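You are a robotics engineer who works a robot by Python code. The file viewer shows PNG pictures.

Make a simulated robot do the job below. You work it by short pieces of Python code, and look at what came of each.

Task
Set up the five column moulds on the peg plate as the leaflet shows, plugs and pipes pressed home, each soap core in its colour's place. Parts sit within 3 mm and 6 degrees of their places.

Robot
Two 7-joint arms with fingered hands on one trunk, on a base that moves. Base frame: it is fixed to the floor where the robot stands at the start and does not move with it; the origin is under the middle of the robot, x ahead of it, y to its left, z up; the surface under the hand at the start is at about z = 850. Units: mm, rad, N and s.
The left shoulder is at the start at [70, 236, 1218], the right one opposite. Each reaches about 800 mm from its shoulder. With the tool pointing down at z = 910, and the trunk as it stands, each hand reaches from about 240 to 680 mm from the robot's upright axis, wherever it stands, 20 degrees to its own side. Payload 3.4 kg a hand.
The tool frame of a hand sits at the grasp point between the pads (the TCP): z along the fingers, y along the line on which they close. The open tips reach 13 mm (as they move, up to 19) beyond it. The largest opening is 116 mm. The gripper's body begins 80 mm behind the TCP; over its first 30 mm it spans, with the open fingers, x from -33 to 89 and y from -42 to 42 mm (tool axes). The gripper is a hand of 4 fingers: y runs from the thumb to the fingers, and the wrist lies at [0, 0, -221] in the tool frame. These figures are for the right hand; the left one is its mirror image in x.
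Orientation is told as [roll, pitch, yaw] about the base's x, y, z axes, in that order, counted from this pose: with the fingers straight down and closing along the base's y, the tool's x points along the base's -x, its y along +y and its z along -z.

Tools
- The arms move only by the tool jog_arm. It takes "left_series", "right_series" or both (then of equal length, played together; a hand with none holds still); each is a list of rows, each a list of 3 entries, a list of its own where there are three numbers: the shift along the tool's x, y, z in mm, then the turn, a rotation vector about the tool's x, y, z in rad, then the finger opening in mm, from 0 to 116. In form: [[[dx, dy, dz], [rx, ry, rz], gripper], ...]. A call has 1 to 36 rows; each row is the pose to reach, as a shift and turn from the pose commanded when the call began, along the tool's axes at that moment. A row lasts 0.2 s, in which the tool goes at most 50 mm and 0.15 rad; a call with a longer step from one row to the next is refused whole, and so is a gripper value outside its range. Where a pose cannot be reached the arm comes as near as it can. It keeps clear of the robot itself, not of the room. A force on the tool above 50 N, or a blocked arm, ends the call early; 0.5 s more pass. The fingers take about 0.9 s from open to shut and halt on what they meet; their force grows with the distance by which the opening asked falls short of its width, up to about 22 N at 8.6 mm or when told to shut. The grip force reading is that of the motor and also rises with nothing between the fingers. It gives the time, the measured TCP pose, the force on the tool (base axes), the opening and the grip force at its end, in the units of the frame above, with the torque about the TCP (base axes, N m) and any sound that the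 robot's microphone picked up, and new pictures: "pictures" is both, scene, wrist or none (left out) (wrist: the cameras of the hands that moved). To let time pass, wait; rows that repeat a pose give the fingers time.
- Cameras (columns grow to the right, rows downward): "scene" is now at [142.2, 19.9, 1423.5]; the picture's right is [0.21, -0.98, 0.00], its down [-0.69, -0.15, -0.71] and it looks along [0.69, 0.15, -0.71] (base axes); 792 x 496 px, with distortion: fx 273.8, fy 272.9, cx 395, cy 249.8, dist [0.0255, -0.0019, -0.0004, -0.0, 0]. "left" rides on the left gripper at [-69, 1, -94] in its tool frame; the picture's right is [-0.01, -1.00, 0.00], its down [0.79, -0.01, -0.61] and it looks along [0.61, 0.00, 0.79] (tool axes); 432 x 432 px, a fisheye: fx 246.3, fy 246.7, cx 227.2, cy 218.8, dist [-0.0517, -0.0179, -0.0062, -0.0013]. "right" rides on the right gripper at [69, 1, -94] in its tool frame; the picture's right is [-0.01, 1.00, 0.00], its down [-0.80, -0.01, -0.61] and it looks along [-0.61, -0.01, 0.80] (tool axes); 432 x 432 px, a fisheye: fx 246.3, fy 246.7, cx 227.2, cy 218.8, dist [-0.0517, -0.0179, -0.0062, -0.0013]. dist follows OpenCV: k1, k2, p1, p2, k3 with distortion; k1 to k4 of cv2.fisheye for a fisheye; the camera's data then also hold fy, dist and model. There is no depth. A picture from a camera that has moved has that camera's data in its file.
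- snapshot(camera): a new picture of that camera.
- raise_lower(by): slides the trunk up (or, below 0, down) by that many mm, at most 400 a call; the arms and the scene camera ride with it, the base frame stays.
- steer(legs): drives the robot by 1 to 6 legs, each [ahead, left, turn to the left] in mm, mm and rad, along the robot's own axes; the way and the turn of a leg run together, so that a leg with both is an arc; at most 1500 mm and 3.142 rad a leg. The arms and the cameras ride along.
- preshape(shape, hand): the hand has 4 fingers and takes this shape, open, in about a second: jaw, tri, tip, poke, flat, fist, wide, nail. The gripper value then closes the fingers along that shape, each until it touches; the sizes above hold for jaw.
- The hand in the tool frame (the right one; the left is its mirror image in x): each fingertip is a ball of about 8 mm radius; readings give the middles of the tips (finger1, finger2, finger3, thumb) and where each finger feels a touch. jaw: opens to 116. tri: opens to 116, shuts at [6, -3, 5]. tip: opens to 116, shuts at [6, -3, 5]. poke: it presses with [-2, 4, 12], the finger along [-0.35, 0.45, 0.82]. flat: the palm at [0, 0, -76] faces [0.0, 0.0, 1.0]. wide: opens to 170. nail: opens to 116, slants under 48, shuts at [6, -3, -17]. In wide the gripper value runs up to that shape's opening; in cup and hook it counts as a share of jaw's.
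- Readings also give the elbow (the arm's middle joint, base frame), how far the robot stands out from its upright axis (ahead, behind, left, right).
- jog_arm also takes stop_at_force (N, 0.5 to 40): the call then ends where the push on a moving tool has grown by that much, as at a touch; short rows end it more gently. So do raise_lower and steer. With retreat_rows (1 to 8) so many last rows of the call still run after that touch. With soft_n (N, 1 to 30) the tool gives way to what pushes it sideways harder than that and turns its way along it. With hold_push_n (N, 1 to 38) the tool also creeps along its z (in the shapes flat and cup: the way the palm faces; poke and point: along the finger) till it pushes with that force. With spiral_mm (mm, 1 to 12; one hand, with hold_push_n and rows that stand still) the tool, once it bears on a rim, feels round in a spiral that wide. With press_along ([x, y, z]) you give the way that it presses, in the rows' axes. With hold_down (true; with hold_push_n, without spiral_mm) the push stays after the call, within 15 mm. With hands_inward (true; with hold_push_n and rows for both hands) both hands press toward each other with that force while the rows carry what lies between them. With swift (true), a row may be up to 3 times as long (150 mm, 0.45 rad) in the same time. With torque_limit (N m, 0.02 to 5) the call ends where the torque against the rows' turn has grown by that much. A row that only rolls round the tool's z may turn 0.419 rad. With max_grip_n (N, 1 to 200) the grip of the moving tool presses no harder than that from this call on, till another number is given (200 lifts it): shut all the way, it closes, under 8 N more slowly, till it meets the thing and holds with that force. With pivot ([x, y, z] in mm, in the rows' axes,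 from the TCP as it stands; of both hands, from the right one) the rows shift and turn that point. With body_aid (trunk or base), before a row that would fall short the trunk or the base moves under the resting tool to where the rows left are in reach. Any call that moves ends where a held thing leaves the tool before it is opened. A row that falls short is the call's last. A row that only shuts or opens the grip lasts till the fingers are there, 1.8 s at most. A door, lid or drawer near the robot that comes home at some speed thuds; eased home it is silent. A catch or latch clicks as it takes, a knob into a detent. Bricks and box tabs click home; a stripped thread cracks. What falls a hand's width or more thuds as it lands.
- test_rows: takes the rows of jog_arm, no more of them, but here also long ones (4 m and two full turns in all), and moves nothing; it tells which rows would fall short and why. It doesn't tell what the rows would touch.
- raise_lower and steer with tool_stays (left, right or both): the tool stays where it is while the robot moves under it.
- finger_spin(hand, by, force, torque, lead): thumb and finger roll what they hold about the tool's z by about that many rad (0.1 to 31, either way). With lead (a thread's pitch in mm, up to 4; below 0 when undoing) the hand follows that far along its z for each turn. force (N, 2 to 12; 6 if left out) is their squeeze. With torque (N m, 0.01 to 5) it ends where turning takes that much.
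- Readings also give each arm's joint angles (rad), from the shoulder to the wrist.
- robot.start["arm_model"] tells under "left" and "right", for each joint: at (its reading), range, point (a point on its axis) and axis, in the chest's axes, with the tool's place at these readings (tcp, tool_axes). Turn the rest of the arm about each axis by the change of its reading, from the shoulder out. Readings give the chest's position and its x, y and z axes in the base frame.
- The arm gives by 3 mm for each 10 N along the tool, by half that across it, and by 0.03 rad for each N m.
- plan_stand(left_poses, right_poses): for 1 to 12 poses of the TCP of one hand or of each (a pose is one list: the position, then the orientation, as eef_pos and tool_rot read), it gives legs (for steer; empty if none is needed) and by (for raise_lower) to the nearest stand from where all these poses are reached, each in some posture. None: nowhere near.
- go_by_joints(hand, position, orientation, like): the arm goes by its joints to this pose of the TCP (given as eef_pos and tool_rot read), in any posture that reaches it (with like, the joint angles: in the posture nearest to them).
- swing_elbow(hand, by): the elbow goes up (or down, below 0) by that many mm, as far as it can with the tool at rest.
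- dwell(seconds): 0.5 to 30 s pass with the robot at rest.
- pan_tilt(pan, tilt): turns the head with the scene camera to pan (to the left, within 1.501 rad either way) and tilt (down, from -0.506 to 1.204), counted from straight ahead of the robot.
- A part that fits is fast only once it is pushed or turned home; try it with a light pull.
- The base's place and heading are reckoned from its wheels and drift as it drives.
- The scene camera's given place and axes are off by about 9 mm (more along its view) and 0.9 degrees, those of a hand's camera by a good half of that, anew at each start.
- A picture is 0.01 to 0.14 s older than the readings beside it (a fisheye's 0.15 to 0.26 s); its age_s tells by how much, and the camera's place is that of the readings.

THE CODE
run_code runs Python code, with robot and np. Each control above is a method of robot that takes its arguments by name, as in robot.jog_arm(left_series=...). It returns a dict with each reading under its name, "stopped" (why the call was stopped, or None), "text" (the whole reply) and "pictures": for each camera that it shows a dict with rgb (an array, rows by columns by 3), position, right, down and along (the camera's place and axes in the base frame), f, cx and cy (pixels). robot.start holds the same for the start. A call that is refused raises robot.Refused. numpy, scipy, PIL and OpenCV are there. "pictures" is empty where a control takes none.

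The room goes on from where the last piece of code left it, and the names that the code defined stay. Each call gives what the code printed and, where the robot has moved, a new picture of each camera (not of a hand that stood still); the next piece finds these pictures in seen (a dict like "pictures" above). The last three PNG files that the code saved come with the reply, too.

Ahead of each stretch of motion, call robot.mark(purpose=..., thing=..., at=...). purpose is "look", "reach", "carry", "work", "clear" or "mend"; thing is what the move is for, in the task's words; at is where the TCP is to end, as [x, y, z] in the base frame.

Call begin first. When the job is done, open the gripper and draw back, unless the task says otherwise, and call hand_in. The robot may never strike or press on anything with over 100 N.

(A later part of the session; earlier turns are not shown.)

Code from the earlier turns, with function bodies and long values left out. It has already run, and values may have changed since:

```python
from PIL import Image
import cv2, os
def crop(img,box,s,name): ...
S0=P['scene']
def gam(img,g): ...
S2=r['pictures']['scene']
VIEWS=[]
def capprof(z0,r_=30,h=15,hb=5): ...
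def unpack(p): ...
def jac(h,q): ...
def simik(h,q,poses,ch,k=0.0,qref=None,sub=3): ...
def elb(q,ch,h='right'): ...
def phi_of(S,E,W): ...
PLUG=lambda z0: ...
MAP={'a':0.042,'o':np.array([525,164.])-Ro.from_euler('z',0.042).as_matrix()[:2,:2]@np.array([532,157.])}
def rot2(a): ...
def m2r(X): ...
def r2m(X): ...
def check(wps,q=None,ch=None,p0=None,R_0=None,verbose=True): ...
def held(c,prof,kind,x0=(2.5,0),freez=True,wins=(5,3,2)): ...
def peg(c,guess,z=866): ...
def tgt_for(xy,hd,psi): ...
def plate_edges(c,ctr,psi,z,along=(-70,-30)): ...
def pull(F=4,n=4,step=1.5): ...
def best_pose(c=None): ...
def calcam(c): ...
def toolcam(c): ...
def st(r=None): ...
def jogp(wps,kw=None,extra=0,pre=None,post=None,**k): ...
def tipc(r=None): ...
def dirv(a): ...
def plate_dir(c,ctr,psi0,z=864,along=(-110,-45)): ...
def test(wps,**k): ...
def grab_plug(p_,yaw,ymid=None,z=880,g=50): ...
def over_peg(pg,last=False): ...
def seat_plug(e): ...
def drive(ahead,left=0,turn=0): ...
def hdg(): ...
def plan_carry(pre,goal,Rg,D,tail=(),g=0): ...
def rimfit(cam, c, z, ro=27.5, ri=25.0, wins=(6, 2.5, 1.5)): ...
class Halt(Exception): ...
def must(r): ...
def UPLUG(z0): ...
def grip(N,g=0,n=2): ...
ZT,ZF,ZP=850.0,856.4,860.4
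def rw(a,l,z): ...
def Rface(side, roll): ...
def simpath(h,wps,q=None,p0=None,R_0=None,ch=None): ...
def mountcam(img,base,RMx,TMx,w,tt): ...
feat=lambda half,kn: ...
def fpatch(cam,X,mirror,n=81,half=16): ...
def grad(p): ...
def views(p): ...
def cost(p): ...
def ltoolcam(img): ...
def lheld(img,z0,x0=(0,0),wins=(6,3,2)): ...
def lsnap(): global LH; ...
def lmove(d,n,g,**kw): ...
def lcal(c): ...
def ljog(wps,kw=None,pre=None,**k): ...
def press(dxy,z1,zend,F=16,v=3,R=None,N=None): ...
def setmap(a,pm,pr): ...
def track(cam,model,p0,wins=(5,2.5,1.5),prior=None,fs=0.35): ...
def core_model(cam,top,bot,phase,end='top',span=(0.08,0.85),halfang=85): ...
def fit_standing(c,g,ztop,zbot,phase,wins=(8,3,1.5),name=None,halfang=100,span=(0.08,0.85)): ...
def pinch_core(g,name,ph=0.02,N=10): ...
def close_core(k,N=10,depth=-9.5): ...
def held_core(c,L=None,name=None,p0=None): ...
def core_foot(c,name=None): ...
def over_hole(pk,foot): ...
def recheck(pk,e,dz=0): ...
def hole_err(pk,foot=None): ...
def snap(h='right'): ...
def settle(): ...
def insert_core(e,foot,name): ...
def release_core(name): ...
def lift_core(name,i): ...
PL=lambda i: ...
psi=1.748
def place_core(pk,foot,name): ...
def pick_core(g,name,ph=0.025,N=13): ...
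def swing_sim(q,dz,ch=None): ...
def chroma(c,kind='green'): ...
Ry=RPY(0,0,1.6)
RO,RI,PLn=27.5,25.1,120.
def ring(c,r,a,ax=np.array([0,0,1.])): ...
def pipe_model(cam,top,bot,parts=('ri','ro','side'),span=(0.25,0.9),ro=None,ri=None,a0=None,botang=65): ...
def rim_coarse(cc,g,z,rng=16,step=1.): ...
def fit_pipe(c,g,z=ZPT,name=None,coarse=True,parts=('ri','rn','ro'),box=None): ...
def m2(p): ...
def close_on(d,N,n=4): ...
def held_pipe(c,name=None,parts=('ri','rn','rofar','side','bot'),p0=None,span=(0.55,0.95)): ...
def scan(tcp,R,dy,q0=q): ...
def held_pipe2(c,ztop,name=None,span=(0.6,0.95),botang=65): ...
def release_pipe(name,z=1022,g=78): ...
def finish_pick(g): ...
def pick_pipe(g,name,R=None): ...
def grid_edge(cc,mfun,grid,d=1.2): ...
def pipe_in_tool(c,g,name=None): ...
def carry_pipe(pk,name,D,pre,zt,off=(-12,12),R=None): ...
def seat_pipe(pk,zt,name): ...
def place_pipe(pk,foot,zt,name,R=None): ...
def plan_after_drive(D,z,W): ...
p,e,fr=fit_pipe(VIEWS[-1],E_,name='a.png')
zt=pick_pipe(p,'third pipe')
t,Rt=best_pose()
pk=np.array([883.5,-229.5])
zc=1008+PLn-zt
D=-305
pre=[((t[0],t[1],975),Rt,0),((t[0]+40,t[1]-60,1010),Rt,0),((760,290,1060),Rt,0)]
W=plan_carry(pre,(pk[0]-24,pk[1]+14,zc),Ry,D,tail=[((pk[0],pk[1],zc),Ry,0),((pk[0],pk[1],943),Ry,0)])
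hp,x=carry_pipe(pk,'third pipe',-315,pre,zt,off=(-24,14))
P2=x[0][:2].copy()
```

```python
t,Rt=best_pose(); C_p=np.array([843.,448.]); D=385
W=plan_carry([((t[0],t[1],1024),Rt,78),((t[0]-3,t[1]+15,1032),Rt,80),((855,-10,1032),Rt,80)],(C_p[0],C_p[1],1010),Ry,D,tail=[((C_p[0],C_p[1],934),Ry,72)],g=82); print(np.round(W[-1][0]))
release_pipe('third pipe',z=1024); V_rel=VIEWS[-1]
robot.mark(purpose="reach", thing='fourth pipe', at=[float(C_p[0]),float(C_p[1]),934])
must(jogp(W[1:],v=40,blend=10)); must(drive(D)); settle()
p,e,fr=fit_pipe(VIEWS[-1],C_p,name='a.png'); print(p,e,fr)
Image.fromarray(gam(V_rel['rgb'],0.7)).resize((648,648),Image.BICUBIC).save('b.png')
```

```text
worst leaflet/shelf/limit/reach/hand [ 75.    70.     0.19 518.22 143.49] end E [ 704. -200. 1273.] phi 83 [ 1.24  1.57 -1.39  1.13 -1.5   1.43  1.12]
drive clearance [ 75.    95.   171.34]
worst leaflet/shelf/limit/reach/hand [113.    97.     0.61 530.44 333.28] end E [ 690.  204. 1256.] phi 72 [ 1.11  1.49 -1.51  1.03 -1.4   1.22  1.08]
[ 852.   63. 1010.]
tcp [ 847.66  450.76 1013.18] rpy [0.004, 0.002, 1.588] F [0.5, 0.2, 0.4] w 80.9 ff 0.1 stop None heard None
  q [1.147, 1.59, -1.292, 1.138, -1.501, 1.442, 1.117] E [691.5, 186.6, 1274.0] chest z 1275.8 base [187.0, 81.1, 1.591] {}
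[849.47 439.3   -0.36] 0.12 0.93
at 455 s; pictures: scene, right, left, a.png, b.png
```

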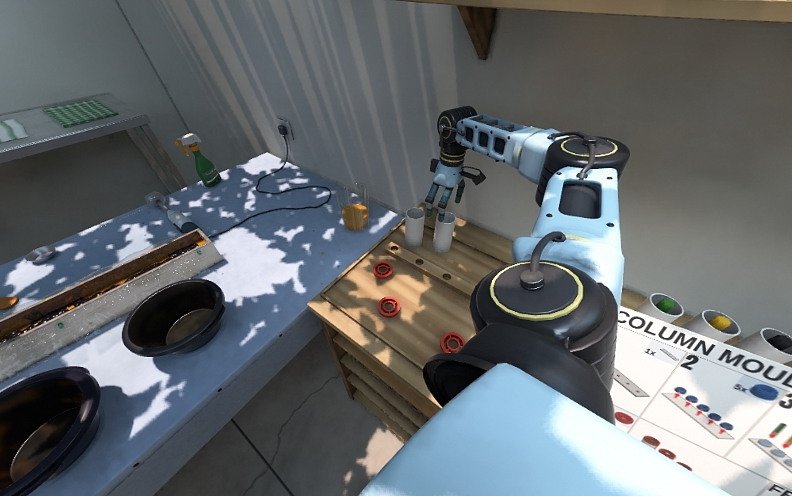

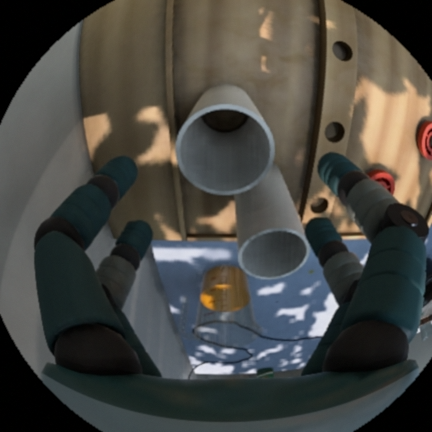

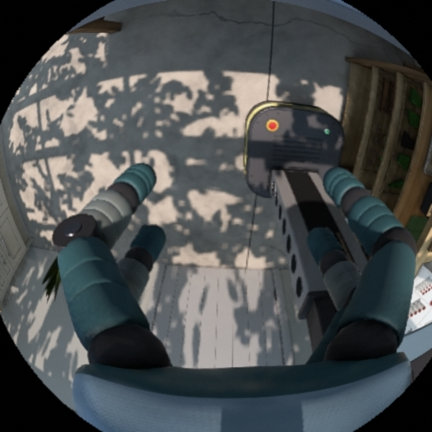

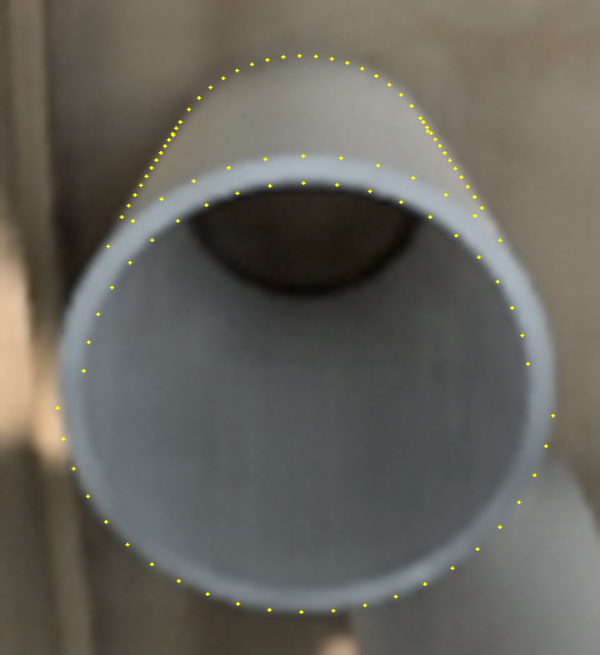

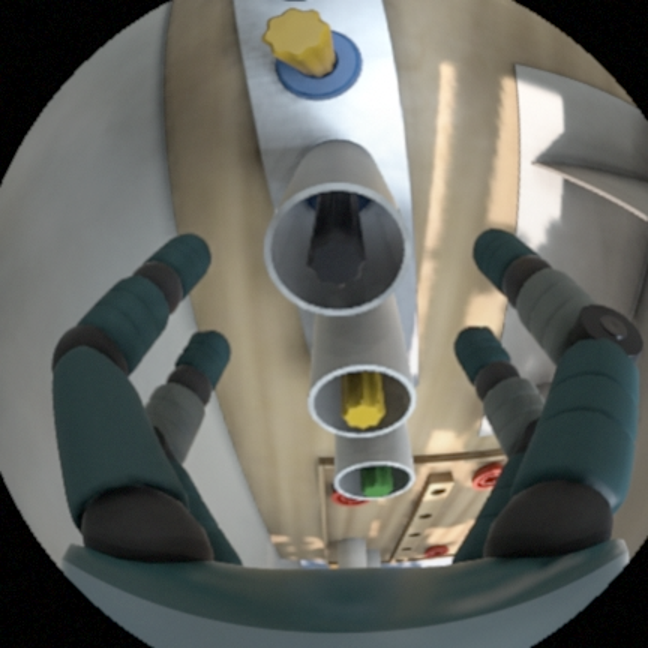

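```python
Dp=fit_pipe(VIEWS[-1],np.array([812,522.]))[0]; print('last pipe',Dp)
zt=pick_pipe(p,'fourth pipe'); print(zt,held_pipe2(VIEWS[-1],zt,'b.png'))
t,Rt=best_pose(); pk=np.array([895.,-317.]); zc=1008+PLn-zt; D=-478
pre=[((t[0],t[1],975),Rt,0),((t[0],t[1]-60,1020),Rt,0)]
W=plan_carry(pre,(pk[0]-34,pk[1]+14,zc),Ry,D,tail=[((pk[0],pk[1],zc),Ry,0),((pk[0],pk[1],943),Ry,0)]); print([np.round(w[0]) for w in W])
```

```text
last pipe [812.32 520.78   0.09]
pipe top in tool [  0.86   1.41 -41.94] 0.35 0.76
tcp [850.89 438.7  934.43] rpy [0.001, -0.001, 1.602] F [-0.5, -0.1, 0.2] w 38.4 ff 10.0 stop None heard None
  q [1.0, 1.546, -1.408, 1.079, -1.382, 1.204, 1.058] E [691.3, 197.9, 1260.5] chest z 1274.7 base [187.0, 81.1, 1.591] {'right_mean force': [-0.09, 0.04, -0.15]}
[[18.6, 27.3, 4.9], [-18.5, 27.8, 5.5], [-19.0, -26.5, 4.2], [19.2, -25.0, 4.0]] [[14.6, 23.8, 4.5], [-15.5, 23.6, 5.2], [-14.8, -22.7, 5.0], [15.8, -22.0, 4.3]]
41.97303889136231 (array([ 0.65,  0.59, 78.03]), array([  0.26,   0.14, -41.97]), 0.16, 0.75)
worst leaflet/shelf/limit/reach/hand [112.    53.     0.1  523.25 169.13] end E [ 619.  -17. 1355.] phi 70 [ 1.16  2.47 -1.47  1.67 -1.27  1.39  0.75]
drive clearance [116.   31.   91.2]
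worst leaflet/shelf/limit/reach/hand [ 98.    53.     0.12 475.79  99.92] end E [ 665. -464. 1300.] phi 62 [ 1.33  2.25 -1.91  1.42 -1.32  1.08  0.64]
[array([851., 439., 975.]), array([ 851.,  379., 1020.]), array([ 851.,  175., 1086.])]
at 460 s; pictures: scene, right, b.png
```

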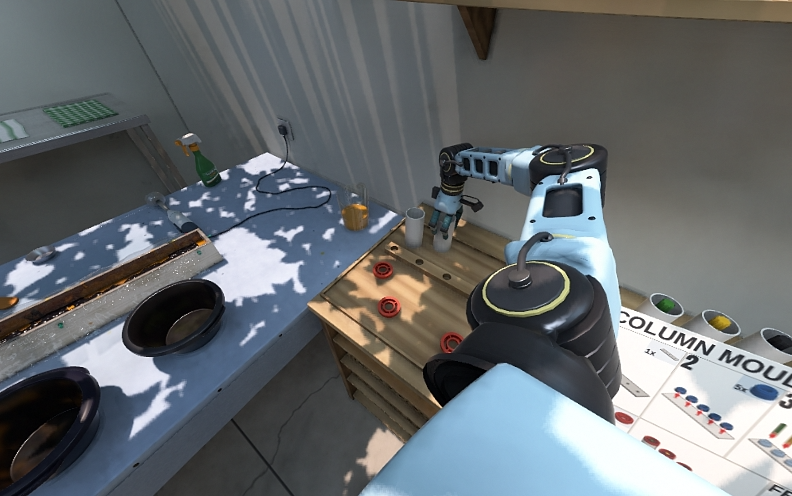

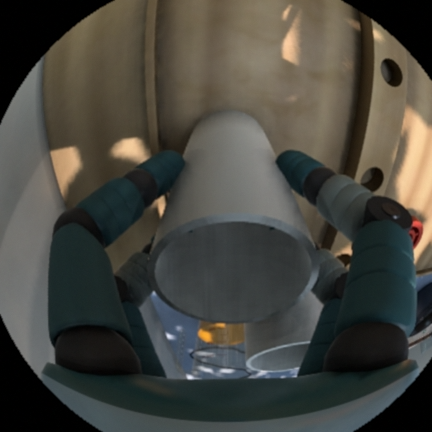

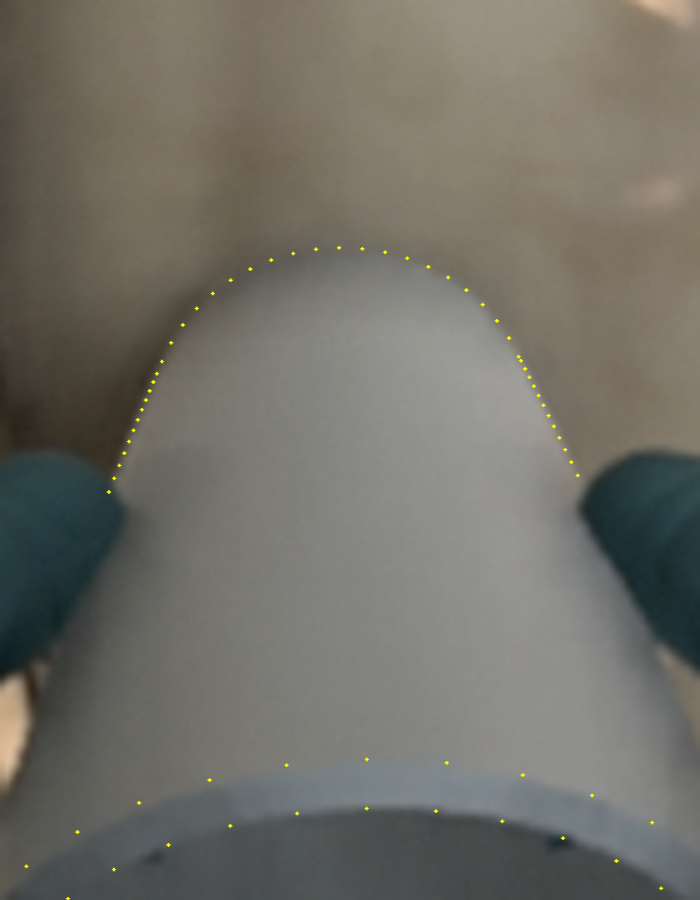

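```python
hp,x=carry_pipe(pk,'fourth pipe',D,pre,zt,off=(-34,14))
```

```text
worst leaflet/shelf/limit/reach/hand [112.    53.     0.1  523.25 169.13] end E [ 619.  -17. 1355.] phi 70 [ 1.16  2.47 -1.47  1.67 -1.27  1.39  0.75]
drive clearance [116.   31.   91.2]
tcp [ 859.88 -304.06 1086.37] rpy [0.0, -0.001, 1.598] F [-0.3, 0.5, -1.1] w 37.9 ff 13.9 stop None heard None
  q [1.185, 2.471, -1.475, 1.67, -1.285, 1.396, 0.75] E [624.9, -496.8, 1351.3] chest z 1276.4 base [198.4, -388.5, 1.59] {}
tcp [ 859.88 -303.86 1086.31] rpy [0.0, -0.001, 1.598] F [-0.1, 0.6, -0.3] w 37.8 ff 14.2 stop None heard None
  q [1.185, 2.471, -1.475, 1.67, -1.285, 1.396, 0.75] E [624.9, -496.8, 1351.3] chest z 1276.4 base [198.4, -388.5, 1.59] {'right_mean force': [-0.32, -0.36, -0.43]}
(array([-0.32,  0.46, 78.03]), array([ -0.24,   0.27, -41.97]), 0.19, 0.67)
[ 894.57 -322.1    -0.  ] 70 0.13241958068098528
at 468 s; pictures: scene, right, left, a.png
```

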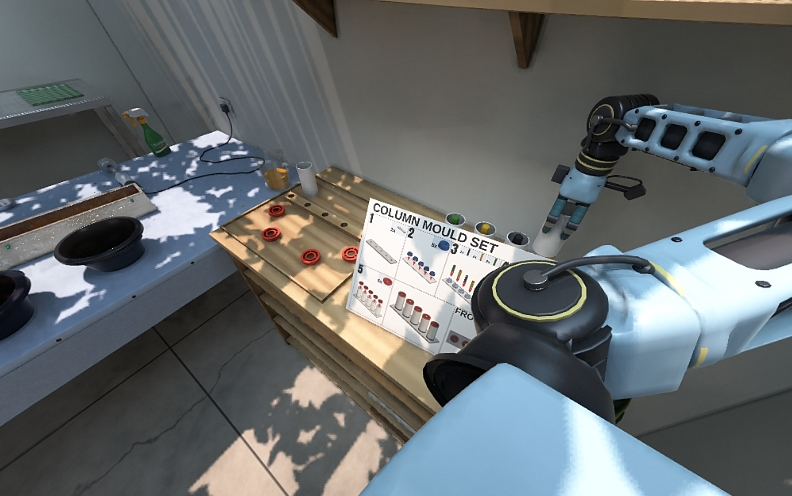

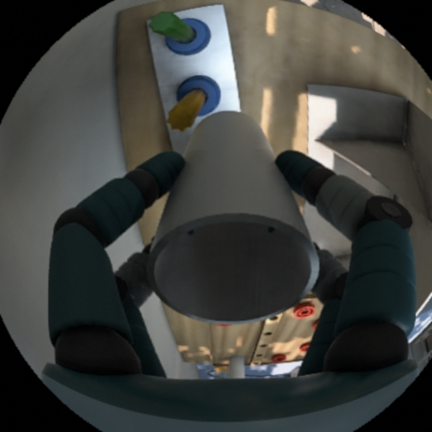

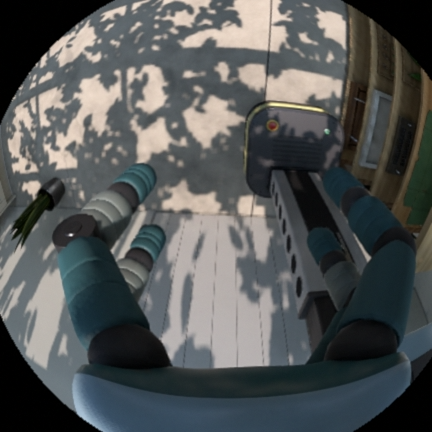

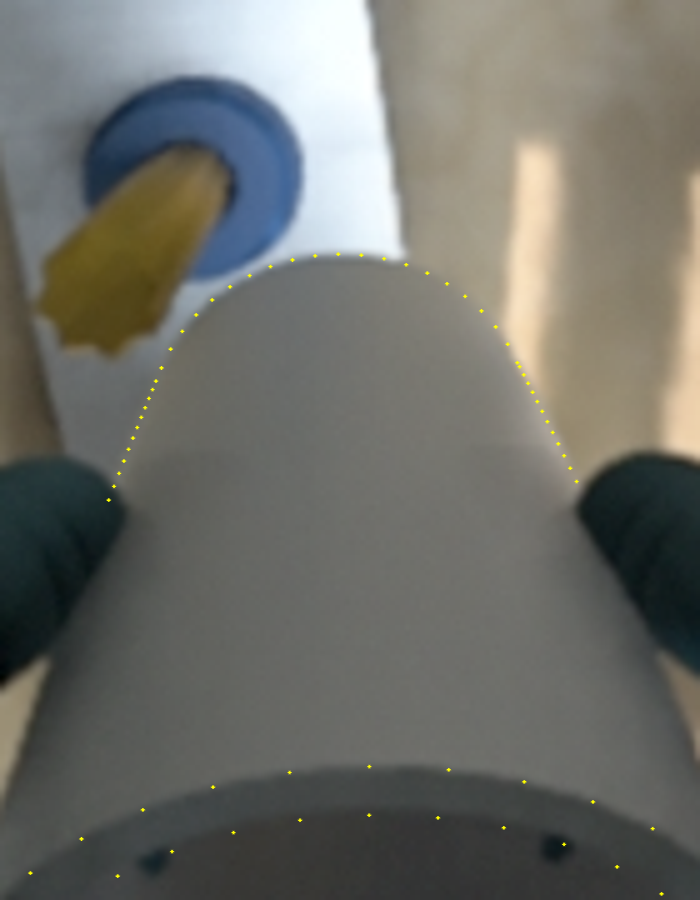

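```python
P3=x[0][:2].copy(); ft=place_pipe(P3,hp[0],zt,'fourth pipe')
```

```text
worst leaflet/shelf/limit/reach/hand [ 99.    54.     0.11 476.25  96.65] end E [ 663. -468. 1298.] phi 63 [ 1.36  2.26 -1.92  1.41 -1.34  1.09  0.63]
tcp [ 896.06 -323.25  971.19] rpy [0.0, -0.001, 1.597] F [0.0, -0.1, -0.1] w 37.8 ff 14.0 stop None heard None
  q [1.319, 2.299, -1.836, 1.44, -1.326, 1.15, 0.628] E [653.7, -468.5, 1311.6] chest z 1278.6 base [198.4, -388.5, 1.59] {'right_mean force': [-0.09, -0.01, -0.43]}
(array([ 0.12,  0.27, 78.03]), array([  0.03,   0.02, -41.97]), 0.15, 0.78)
foot at [ 895.76 -323.34  893.16] plug [ 895.14 -322.52   -0.  ] 30 0.08 err [-0.63  0.83] age 0.178
tcp [ 896.33 -323.37  945.51] rpy [-0.002, -0.001, 1.597] F [0.7, -0.4, 3.3] w 38.4 ff 20.2 stop stopped in row 12 (right hand): the force on the tool changed by as mu heard snap
  q [1.339, 2.265, -1.904, 1.414, -1.319, 1.094, 0.623] E [661.5, -464.0, 1301.3] chest z 1272.5 base [198.4, -388.5, 1.59] {}
foot [ 896.18 -323.44  867.48]
pull: [0.3, -1.6, -3.2] [ 896.35 -323.28  945.75] stopped in row 6 (right hand): the force on the tool changed None
rose 0.2454158338916841
at 477 s; pictures: scene, right, a.png
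```

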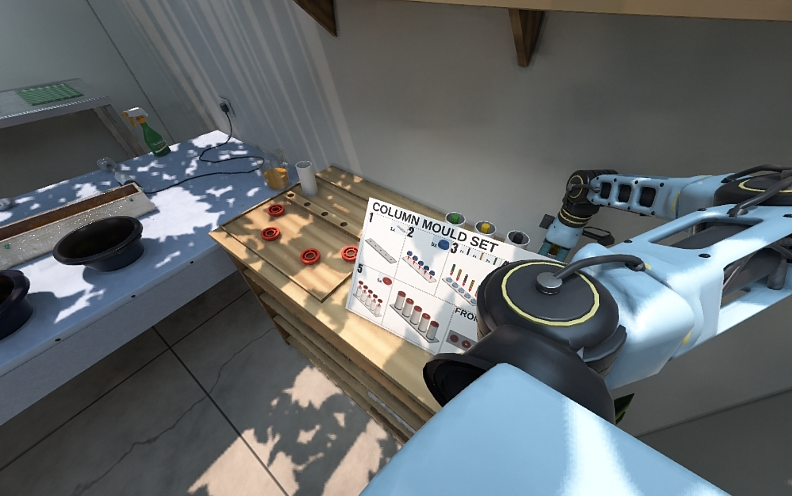

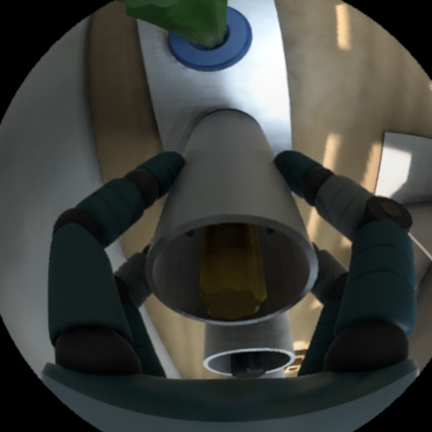

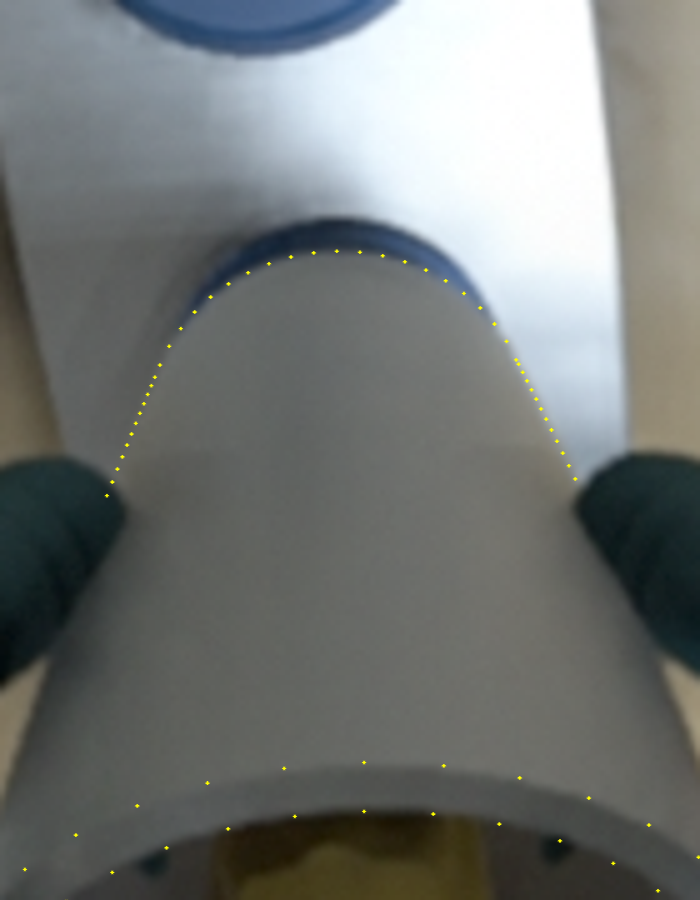

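```python
t,Rt=best_pose(); D_p=np.array([814.,519.]); D=500
W=plan_carry([((t[0],t[1],1024),Rt,78),((t[0]-3,t[1]+15,1032),Rt,80),((840,-40,1032),Rt,80)],(D_p[0],D_p[1],1016),Ry,D,tail=[((D_p[0],D_p[1],934),Ry,72)],g=82); print(np.round(W[-1][0]))
release_pipe('fourth pipe',z=1024); V_rel=VIEWS[-1]
robot.mark(purpose="reach", thing='fifth pipe', at=[float(D_p[0]),float(D_p[1]),934])
must(jogp(W[1:],v=40,blend=10)); must(drive(D)); settle()
p,e,fr=fit_pipe(VIEWS[-1],D_p,name='a.png'); print(p,e,fr)
Image.fromarray(gam(V_rel['rgb'],0.7)).resize((648,648),Image.BICUBIC).save('b.png')
```

```text
worst leaflet/shelf/limit/reach/hand [ 59.    64.     0.22 518.87 135.52] end E [ 701. -259. 1258.] phi 89 [ 1.16  1.46 -1.21  1.13 -1.59  1.5   1.22]
drive clearance [ 59.   108.   136.25]
worst leaflet/shelf/limit/reach/hand [138.   112.     0.53 530.8  376.56] end E [ 686.  255. 1237.] phi 80 [ 1.02  1.38 -1.29  1.03 -1.52  1.29  1.19]
[ 824.   19. 1016.]
tcp [ 816.39  501.67 1016.28] rpy [0.002, 0.001, 1.601] F [0.4, -0.3, -0.4] w 80.1 ff 0.1 stop None heard None
  q [1.101, 1.477, -1.154, 1.152, -1.588, 1.51, 1.22] E [694.3, 222.0, 1257.7] chest z 1271.6 base [190.1, 95.2, 1.581] {}
[819.69 514.19   0.56] 0.13 0.91
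at 487 s; pictures: scene, right, left, a.png, b.png
```

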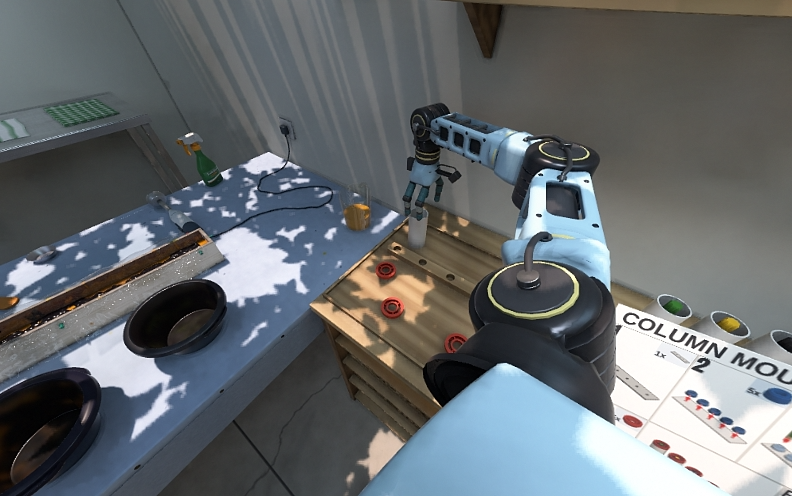

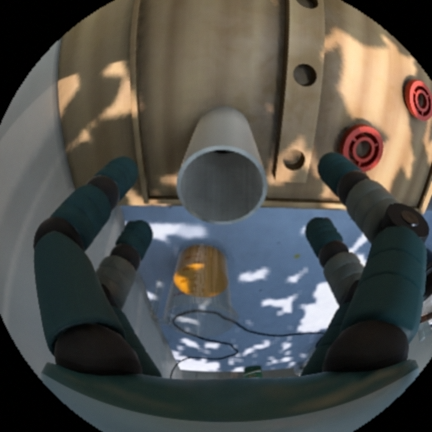

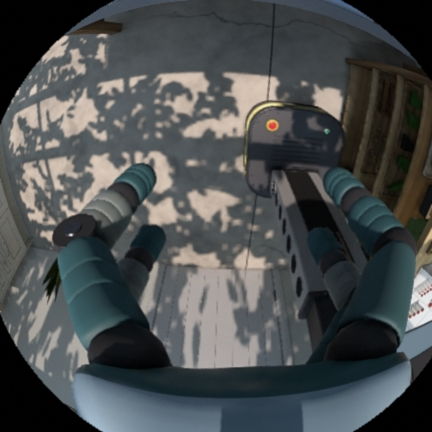

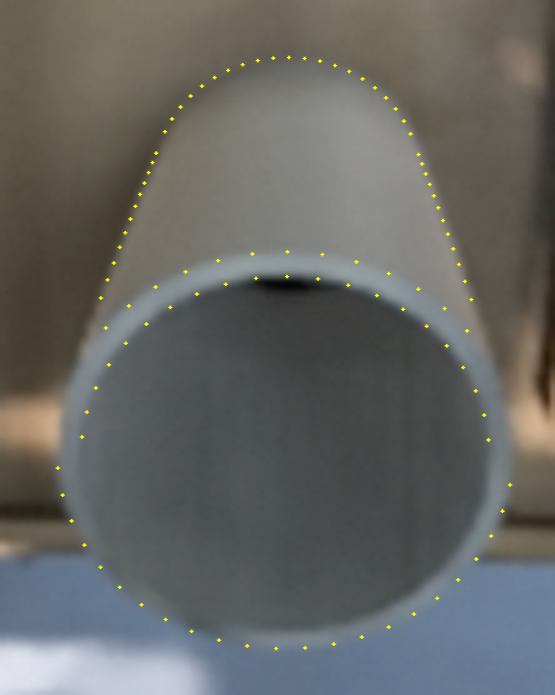

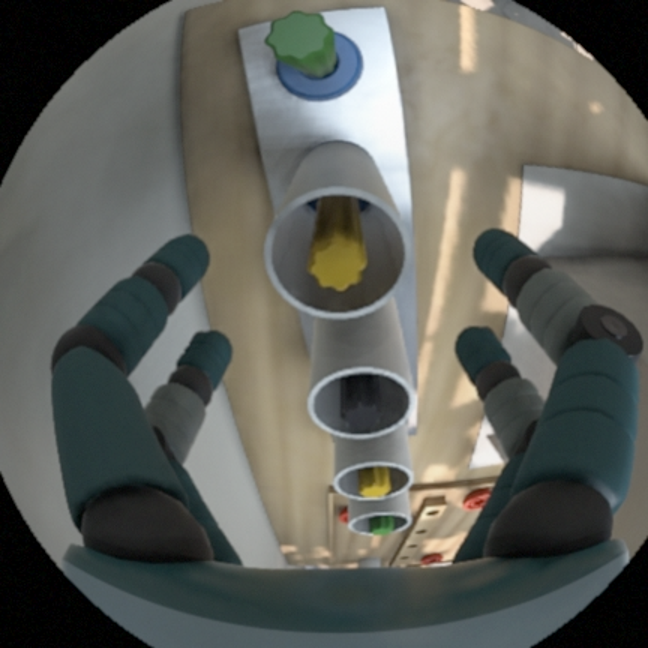

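```python
zt=pick_pipe(p,'fifth pipe'); print(zt,held_pipe2(VIEWS[-1],zt,'b.png'))
```

```text
pipe top in tool [  0.33   1.08 -40.56] 0.25 0.79
tcp [821.8  515.8  935.23] rpy [0.003, 0.002, 1.602] F [-0.5, 0.0, 0.0] w 39.4 ff 9.6 stop None heard None
  q [0.984, 1.332, -1.196, 0.956, -1.566, 1.335, 1.152] E [682.1, 249.6, 1230.4] chest z 1272.5 base [190.1, 95.1, 1.581] {'right_mean force': [-0.03, -0.02, 0.14]}
[[19.3, 27.7, 4.3], [-18.4, 28.2, 3.9], [-19.2, -25.9, 3.4], [19.4, -27.1, 4.2]] [[16.2, 22.6, 3.8], [-14.6, 24.9, 4.3], [-16.5, -20.8, 3.3], [14.9, -23.6, 4.3]]
41.165019034628244 (array([ 0.28,  0.71, 78.83]), array([  0.55,   0.14, -41.17]), 0.16, 0.82)
at 491 s; pictures: scene, right, b.png
```

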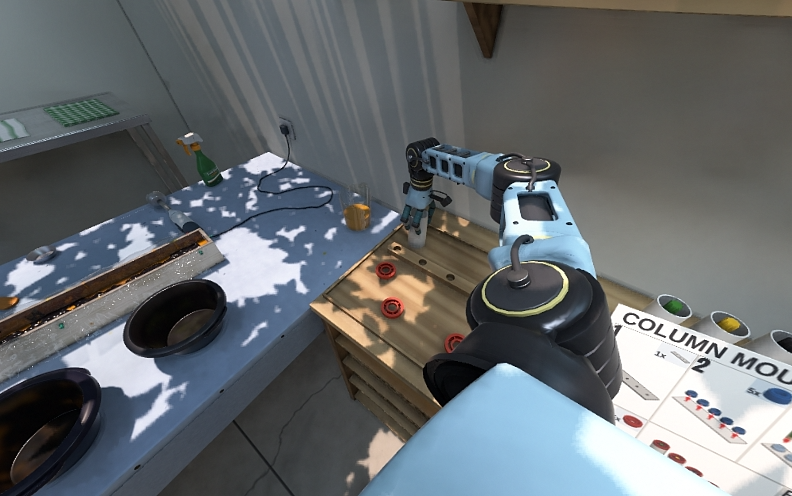

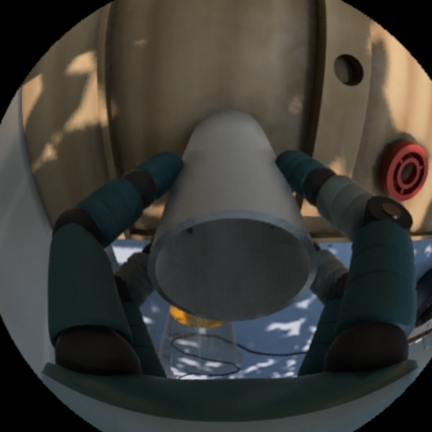

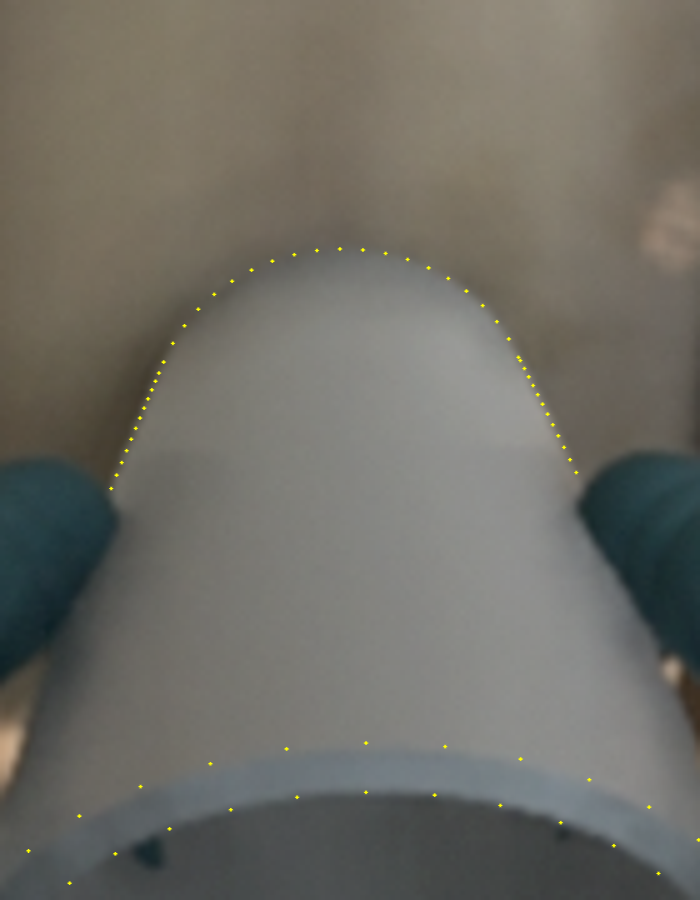

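```python
print(MAP); MAP0=dict(MAP)
m3=r2m(np.array([898.,-311.])); 
setmap(MAP0['a']-0.018,m3,(895.5,-322.5)); print(MAP, m2r(np.array([625.,75])))
t,Rt=best_pose(); pk=np.array([895.2,-322.6])-85*dirv(psi-0.015); print(pk); zc=1008+PLn-zt; D=-575
pre=[((t[0],t[1],975),Rt,0),((t[0],t[1]-60,1020),Rt,0)]
W=plan_carry(pre,(pk[0]-45,pk[1]+14,zc),Ry,D,tail=[((pk[0],pk[1],zc),Ry,0),((pk[0],pk[1],943),Ry,0)]); print([np.round(w[0]) for w in W])
```

```text
{'a': 0.018, 'o': array([ 2.82, -1.26])}
{'a': 0.0, 'o': array([6.04, 3.31])} [631.04  78.31]
[ 908.93 -406.48]
worst leaflet/shelf/limit/reach/hand [121.    51.     0.11 538.86 177.73] end E [ 623.   -5. 1358.] phi 69 [ 1.13  2.46 -1.46  1.65 -1.24  1.38  0.73]
drive clearance [120.    32.    93.98]
worst leaflet/shelf/limit/reach/hand [139.    50.     0.13 489.58 116.78] end E [ 671. -541. 1299.] phi 60 [ 1.31  2.2  -1.91  1.33 -1.26  1.08  0.58]
[array([822., 516., 975.]), array([ 822.,  456., 1020.]), array([ 858.,  182., 1087.])]
at 491 s; pictures: none, as the robot has not moved
```

```python
hp,x=carry_pipe(pk,'fifth pipe',D,pre,zt,off=(-45,14))
```

```text
worst leaflet/shelf/limit/reach/hand [121.    51.     0.11 538.86 177.73] end E [ 623.   -5. 1358.] phi 69 [ 1.13  2.46 -1.46  1.65 -1.24  1.38  0.73]
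drive clearance [120.    32.    93.98]
tcp [ 858.34 -383.34 1084.18] rpy [-0.0, -0.002, 1.586] F [0.1, 0.0, -1.0] w 38.2 ff 13.6 stop None heard None
  q [1.145, 2.47, -1.464, 1.669, -1.255, 1.379, 0.74] E [619.2, -571.5, 1357.1] chest z 1271.2 base [193.1, -461.1, 1.569] {}
tcp [ 858.33 -383.24 1084.18] rpy [-0.0, -0.001, 1.586] F [0.2, 0.0, -0.9] w 38.2 ff 13.9 stop None heard None
  q [1.145, 2.47, -1.464, 1.669, -1.255, 1.379, 0.74] E [619.2, -571.5, 1357.1] chest z 1271.2 base [193.1, -461.1, 1.569] {'right_mean force': [0.43, -0.35, -0.6]}
(array([ 0.04,  0.58, 78.83]), array([  0.47,  -0.88, -41.17]), 0.31, 0.67)
[ 905.92 -412.64   -0.  ] 71 0.10581640679964721
at 500 s; pictures: scene, right, left, a.png
```

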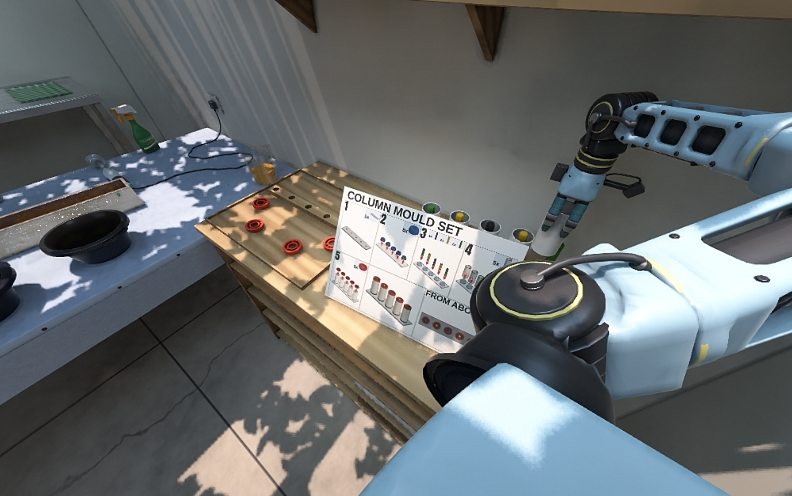

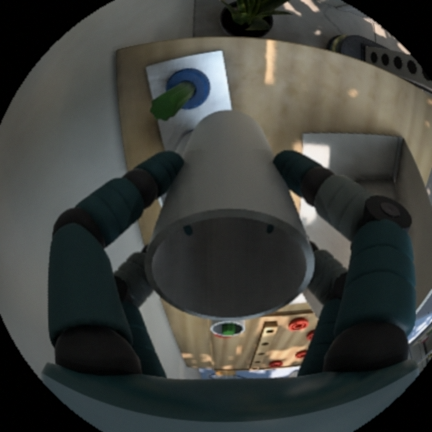

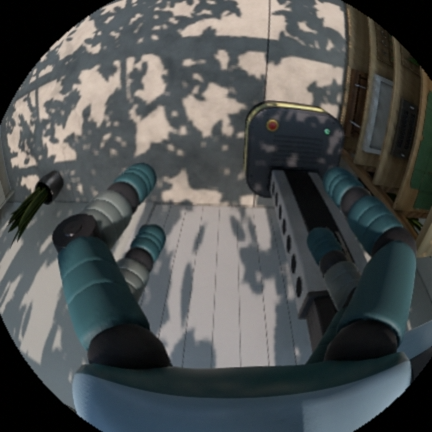

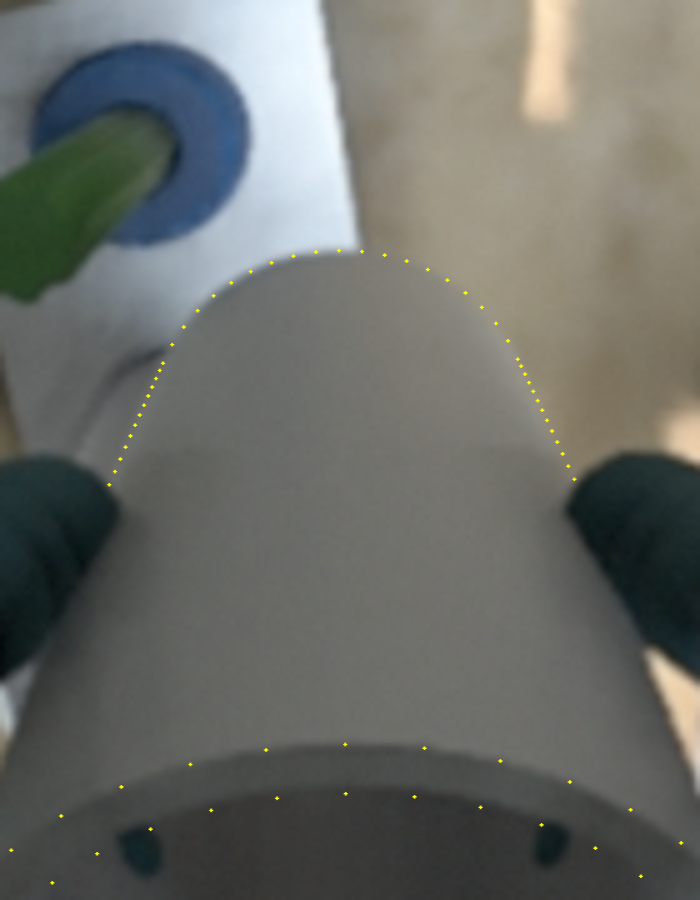

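```python
P4=x[0][:2].copy(); t,Rt=best_pose()
check([((P4[0],P4[1],t[2]),Ry,0),((P4[0],P4[1],943),Ry,0)],verbose=True)
```

```text
[ 905. -412. 1068.] E [ 641. -557. 1339.] phi 69 [170, 64] 156 [ 1.18  2.37 -1.53  1.42 -1.26  1.38  0.57]
[ 906. -413.  991.] E [ 653. -550. 1313.] phi 65 [164, 91] 184 [ 1.27  2.3  -1.76  1.39 -1.29  1.21  0.56]
[ 906. -413.  943.] E [ 662. -541. 1295.] phi 61 [145, 98] 202 [ 1.34  2.23 -1.91  1.34 -1.29  1.1   0.55]
worst leaflet/shelf/limit/reach/hand [130.    54.     0.12 487.83 109.22] end E [ 662. -541. 1295.] phi 61 [ 1.34  2.23 -1.91  1.34 -1.29  1.1   0.55]
at 500 s; pictures: none, as the robot has not moved
```

```python
def place_pipe(pk,foot,zt,name,R=None):
    R=Ry if R is None else R
    T=np.array(pk[:2])-(R@np.r_[foot[:2],0])[:2]; t,Rt=best_pose()
    must(jogp([((T[0],T[1],t[2]+1),R,0),((T[0],T[1],ZP+24.3+8+foot[2]),None,0)],v=16,blend=3)); settle(); st()
    return seat_pipe(pk,zt,name)
ft=place_pipe(P4,hp[0],zt,'fifth pipe')
```

```text
tcp [ 905.99 -412.29  971.67] rpy [0.002, 0.0, 1.594] F [0.4, -0.1, -1.3] w 38.2 ff 13.9 stop None heard None
  q [1.281, 2.272, -1.824, 1.37, -1.271, 1.152, 0.555] E [653.0, -545.5, 1311.9] chest z 1272.3 base [193.1, -461.1, 1.569] {'right_mean force': [-0.2, -0.03, -0.6]}
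(array([ 0.34,  0.17, 78.83]), array([  0.78,  -1.11, -41.17]), 0.21, 0.81)
foot at [ 905.71 -412.66  892.84] plug [ 906.29 -412.96    0.  ] 31 0.06 err [ 0.58 -0.3 ] age 0.19
tcp [ 907.43 -412.8   948.16] rpy [-0.007, -0.005, 1.592] F [-1.4, 1.0, 4.8] w 38.5 ff 20.0 stop stopped in row 12 (right hand): the force on the tool changed by as mu heard snap
  q [1.316, 2.243, -1.899, 1.342, -1.269, 1.096, 0.546] E [656.6, -537.5, 1297.5] chest z 1269.5 base [193.0, -461.1, 1.569] {}
foot [ 907.79 -412.76  869.32]
pull: [-1.4, 0.6, -3.1] [ 907.67 -412.89  947.67] stopped in row 6 (right hand): the force on the tool changed None
rose -0.48880920990131926
at 509 s; pictures: scene, right, a.png
```

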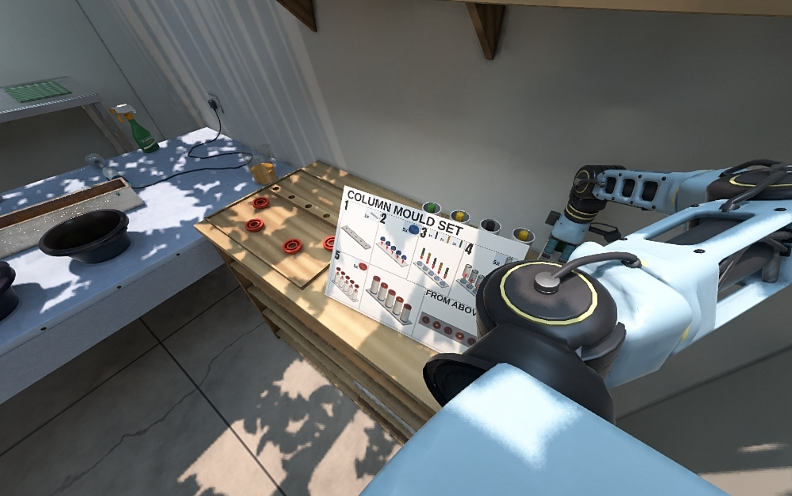

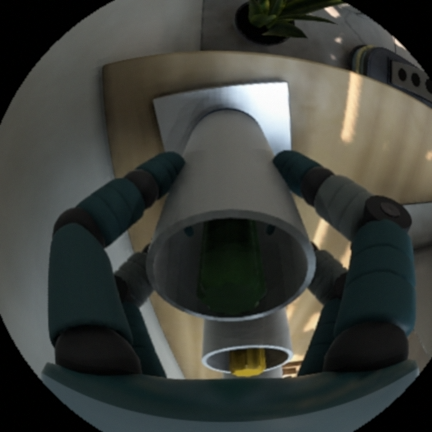

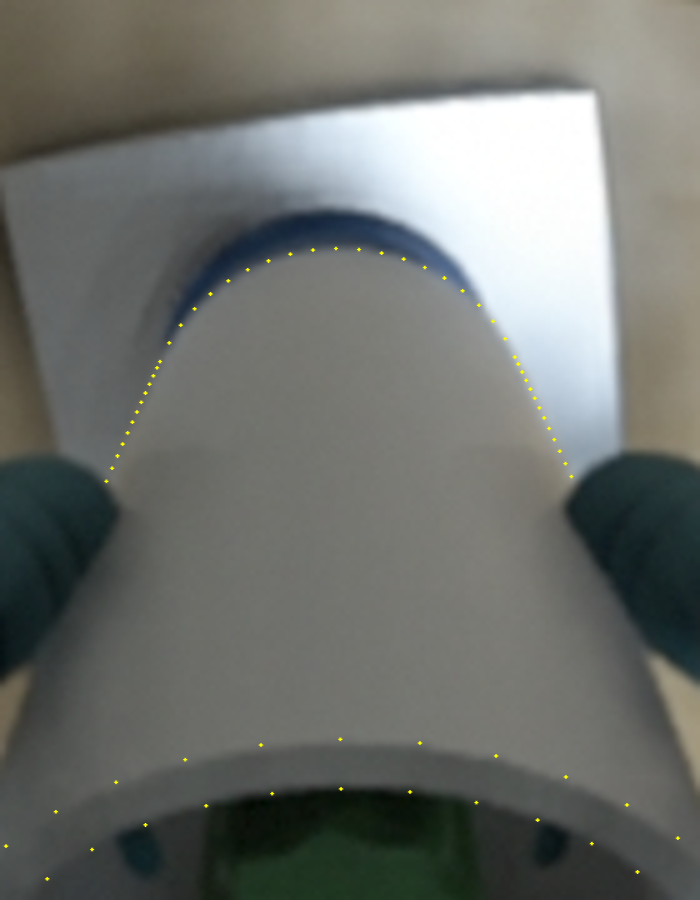

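```python
import os
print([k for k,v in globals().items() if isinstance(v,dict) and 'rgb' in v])
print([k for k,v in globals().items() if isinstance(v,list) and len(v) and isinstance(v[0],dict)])
print(os.listdir('.'))
ims=[robot.snapshot(camera='scene')['pictures']['scene'] for i in range(4)]
av=np.mean([i['rgb'].astype(float) for i in ims],0).astype(np.uint8)
crop(av,(320,180,520,360),5,'a.png')
print(len(VIEWS))
```

```text
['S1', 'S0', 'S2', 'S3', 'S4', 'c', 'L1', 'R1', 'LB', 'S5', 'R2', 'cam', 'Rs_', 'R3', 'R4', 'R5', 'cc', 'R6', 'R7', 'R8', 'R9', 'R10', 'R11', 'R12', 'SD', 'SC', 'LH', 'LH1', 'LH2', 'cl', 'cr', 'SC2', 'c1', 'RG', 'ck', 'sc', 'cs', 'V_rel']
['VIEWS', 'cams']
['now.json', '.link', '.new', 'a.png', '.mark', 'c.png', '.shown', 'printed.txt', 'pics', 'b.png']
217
at 509 s; pictures: a.png
```

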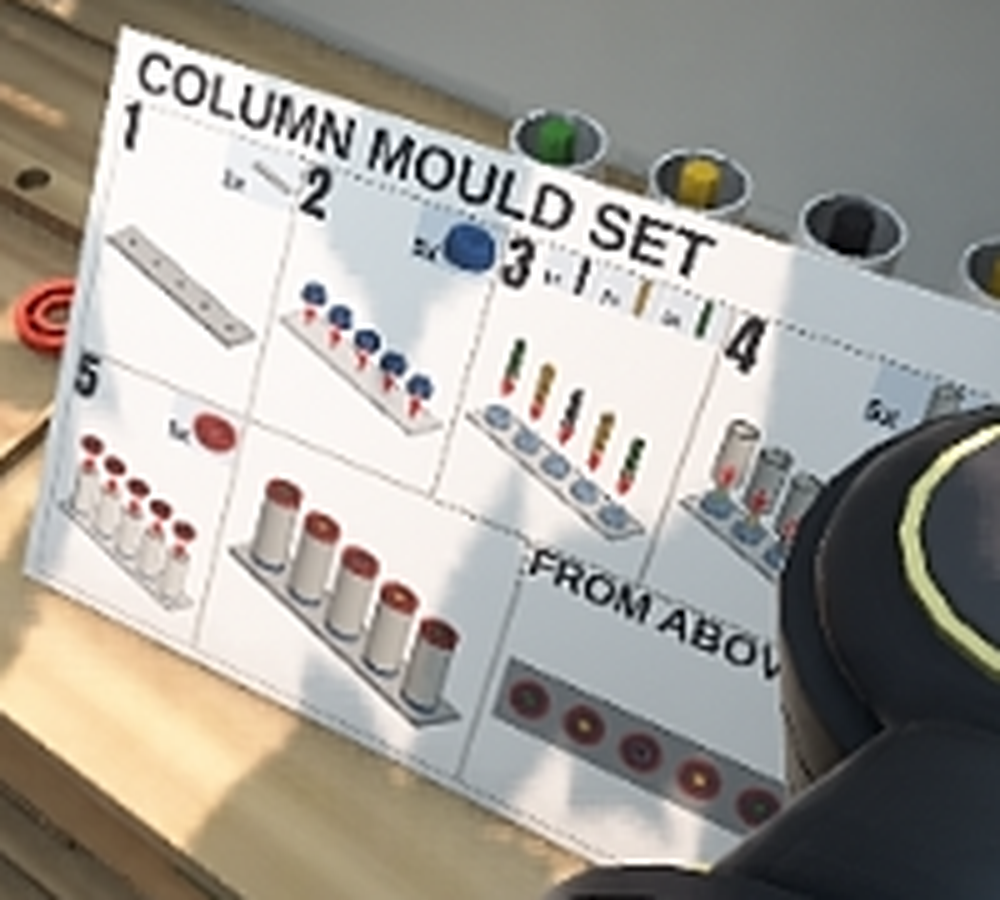

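```python
names=['S0','S1','S2','S3','S4','S5','L1','R1','LB','R2','R3','R4','Rs_','SD','SC','LH']
th=[cv2.resize(globals()[n]['rgb'],(300,220)) for n in names]
for n,i in zip(names,th): cv2.putText(i,n,(5,20),0,0.7,(255,255,0),2)
Image.fromarray(np.vstack([np.hstack(th[k:k+4]) for k in range(0,16,4)])).save('a.png'); print(sorted(os.listdir('pics'))[:10],len(os.listdir('pics')))
```

```text
['000_left.json', '000_left.png', '000_right.json', '000_right.png', '000_scene.json', '000_scene.png', '001_left.json', '001_left.png', '001_right.json', '001_right.png'] 1238
at 509 s; pictures: a.png
```

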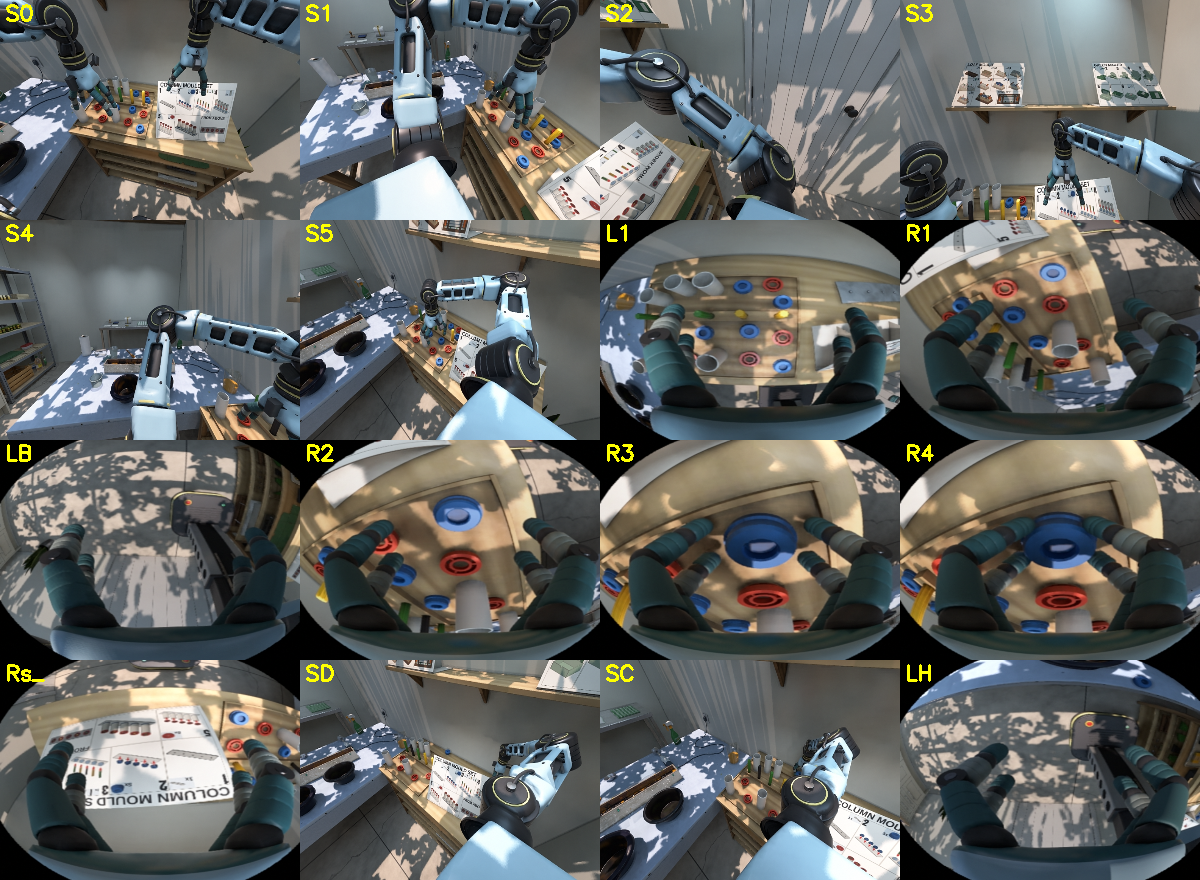

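```python
crop(S2['rgb'],(100,340,300,470),6,'a.png'); crop(S0['rgb'],(490,230,630,320),8,'b.png'); crop(av,(410,300,500,360),12,'c.png')
```

```text
at 509 s; pictures: a.png, b.png, c.png
```

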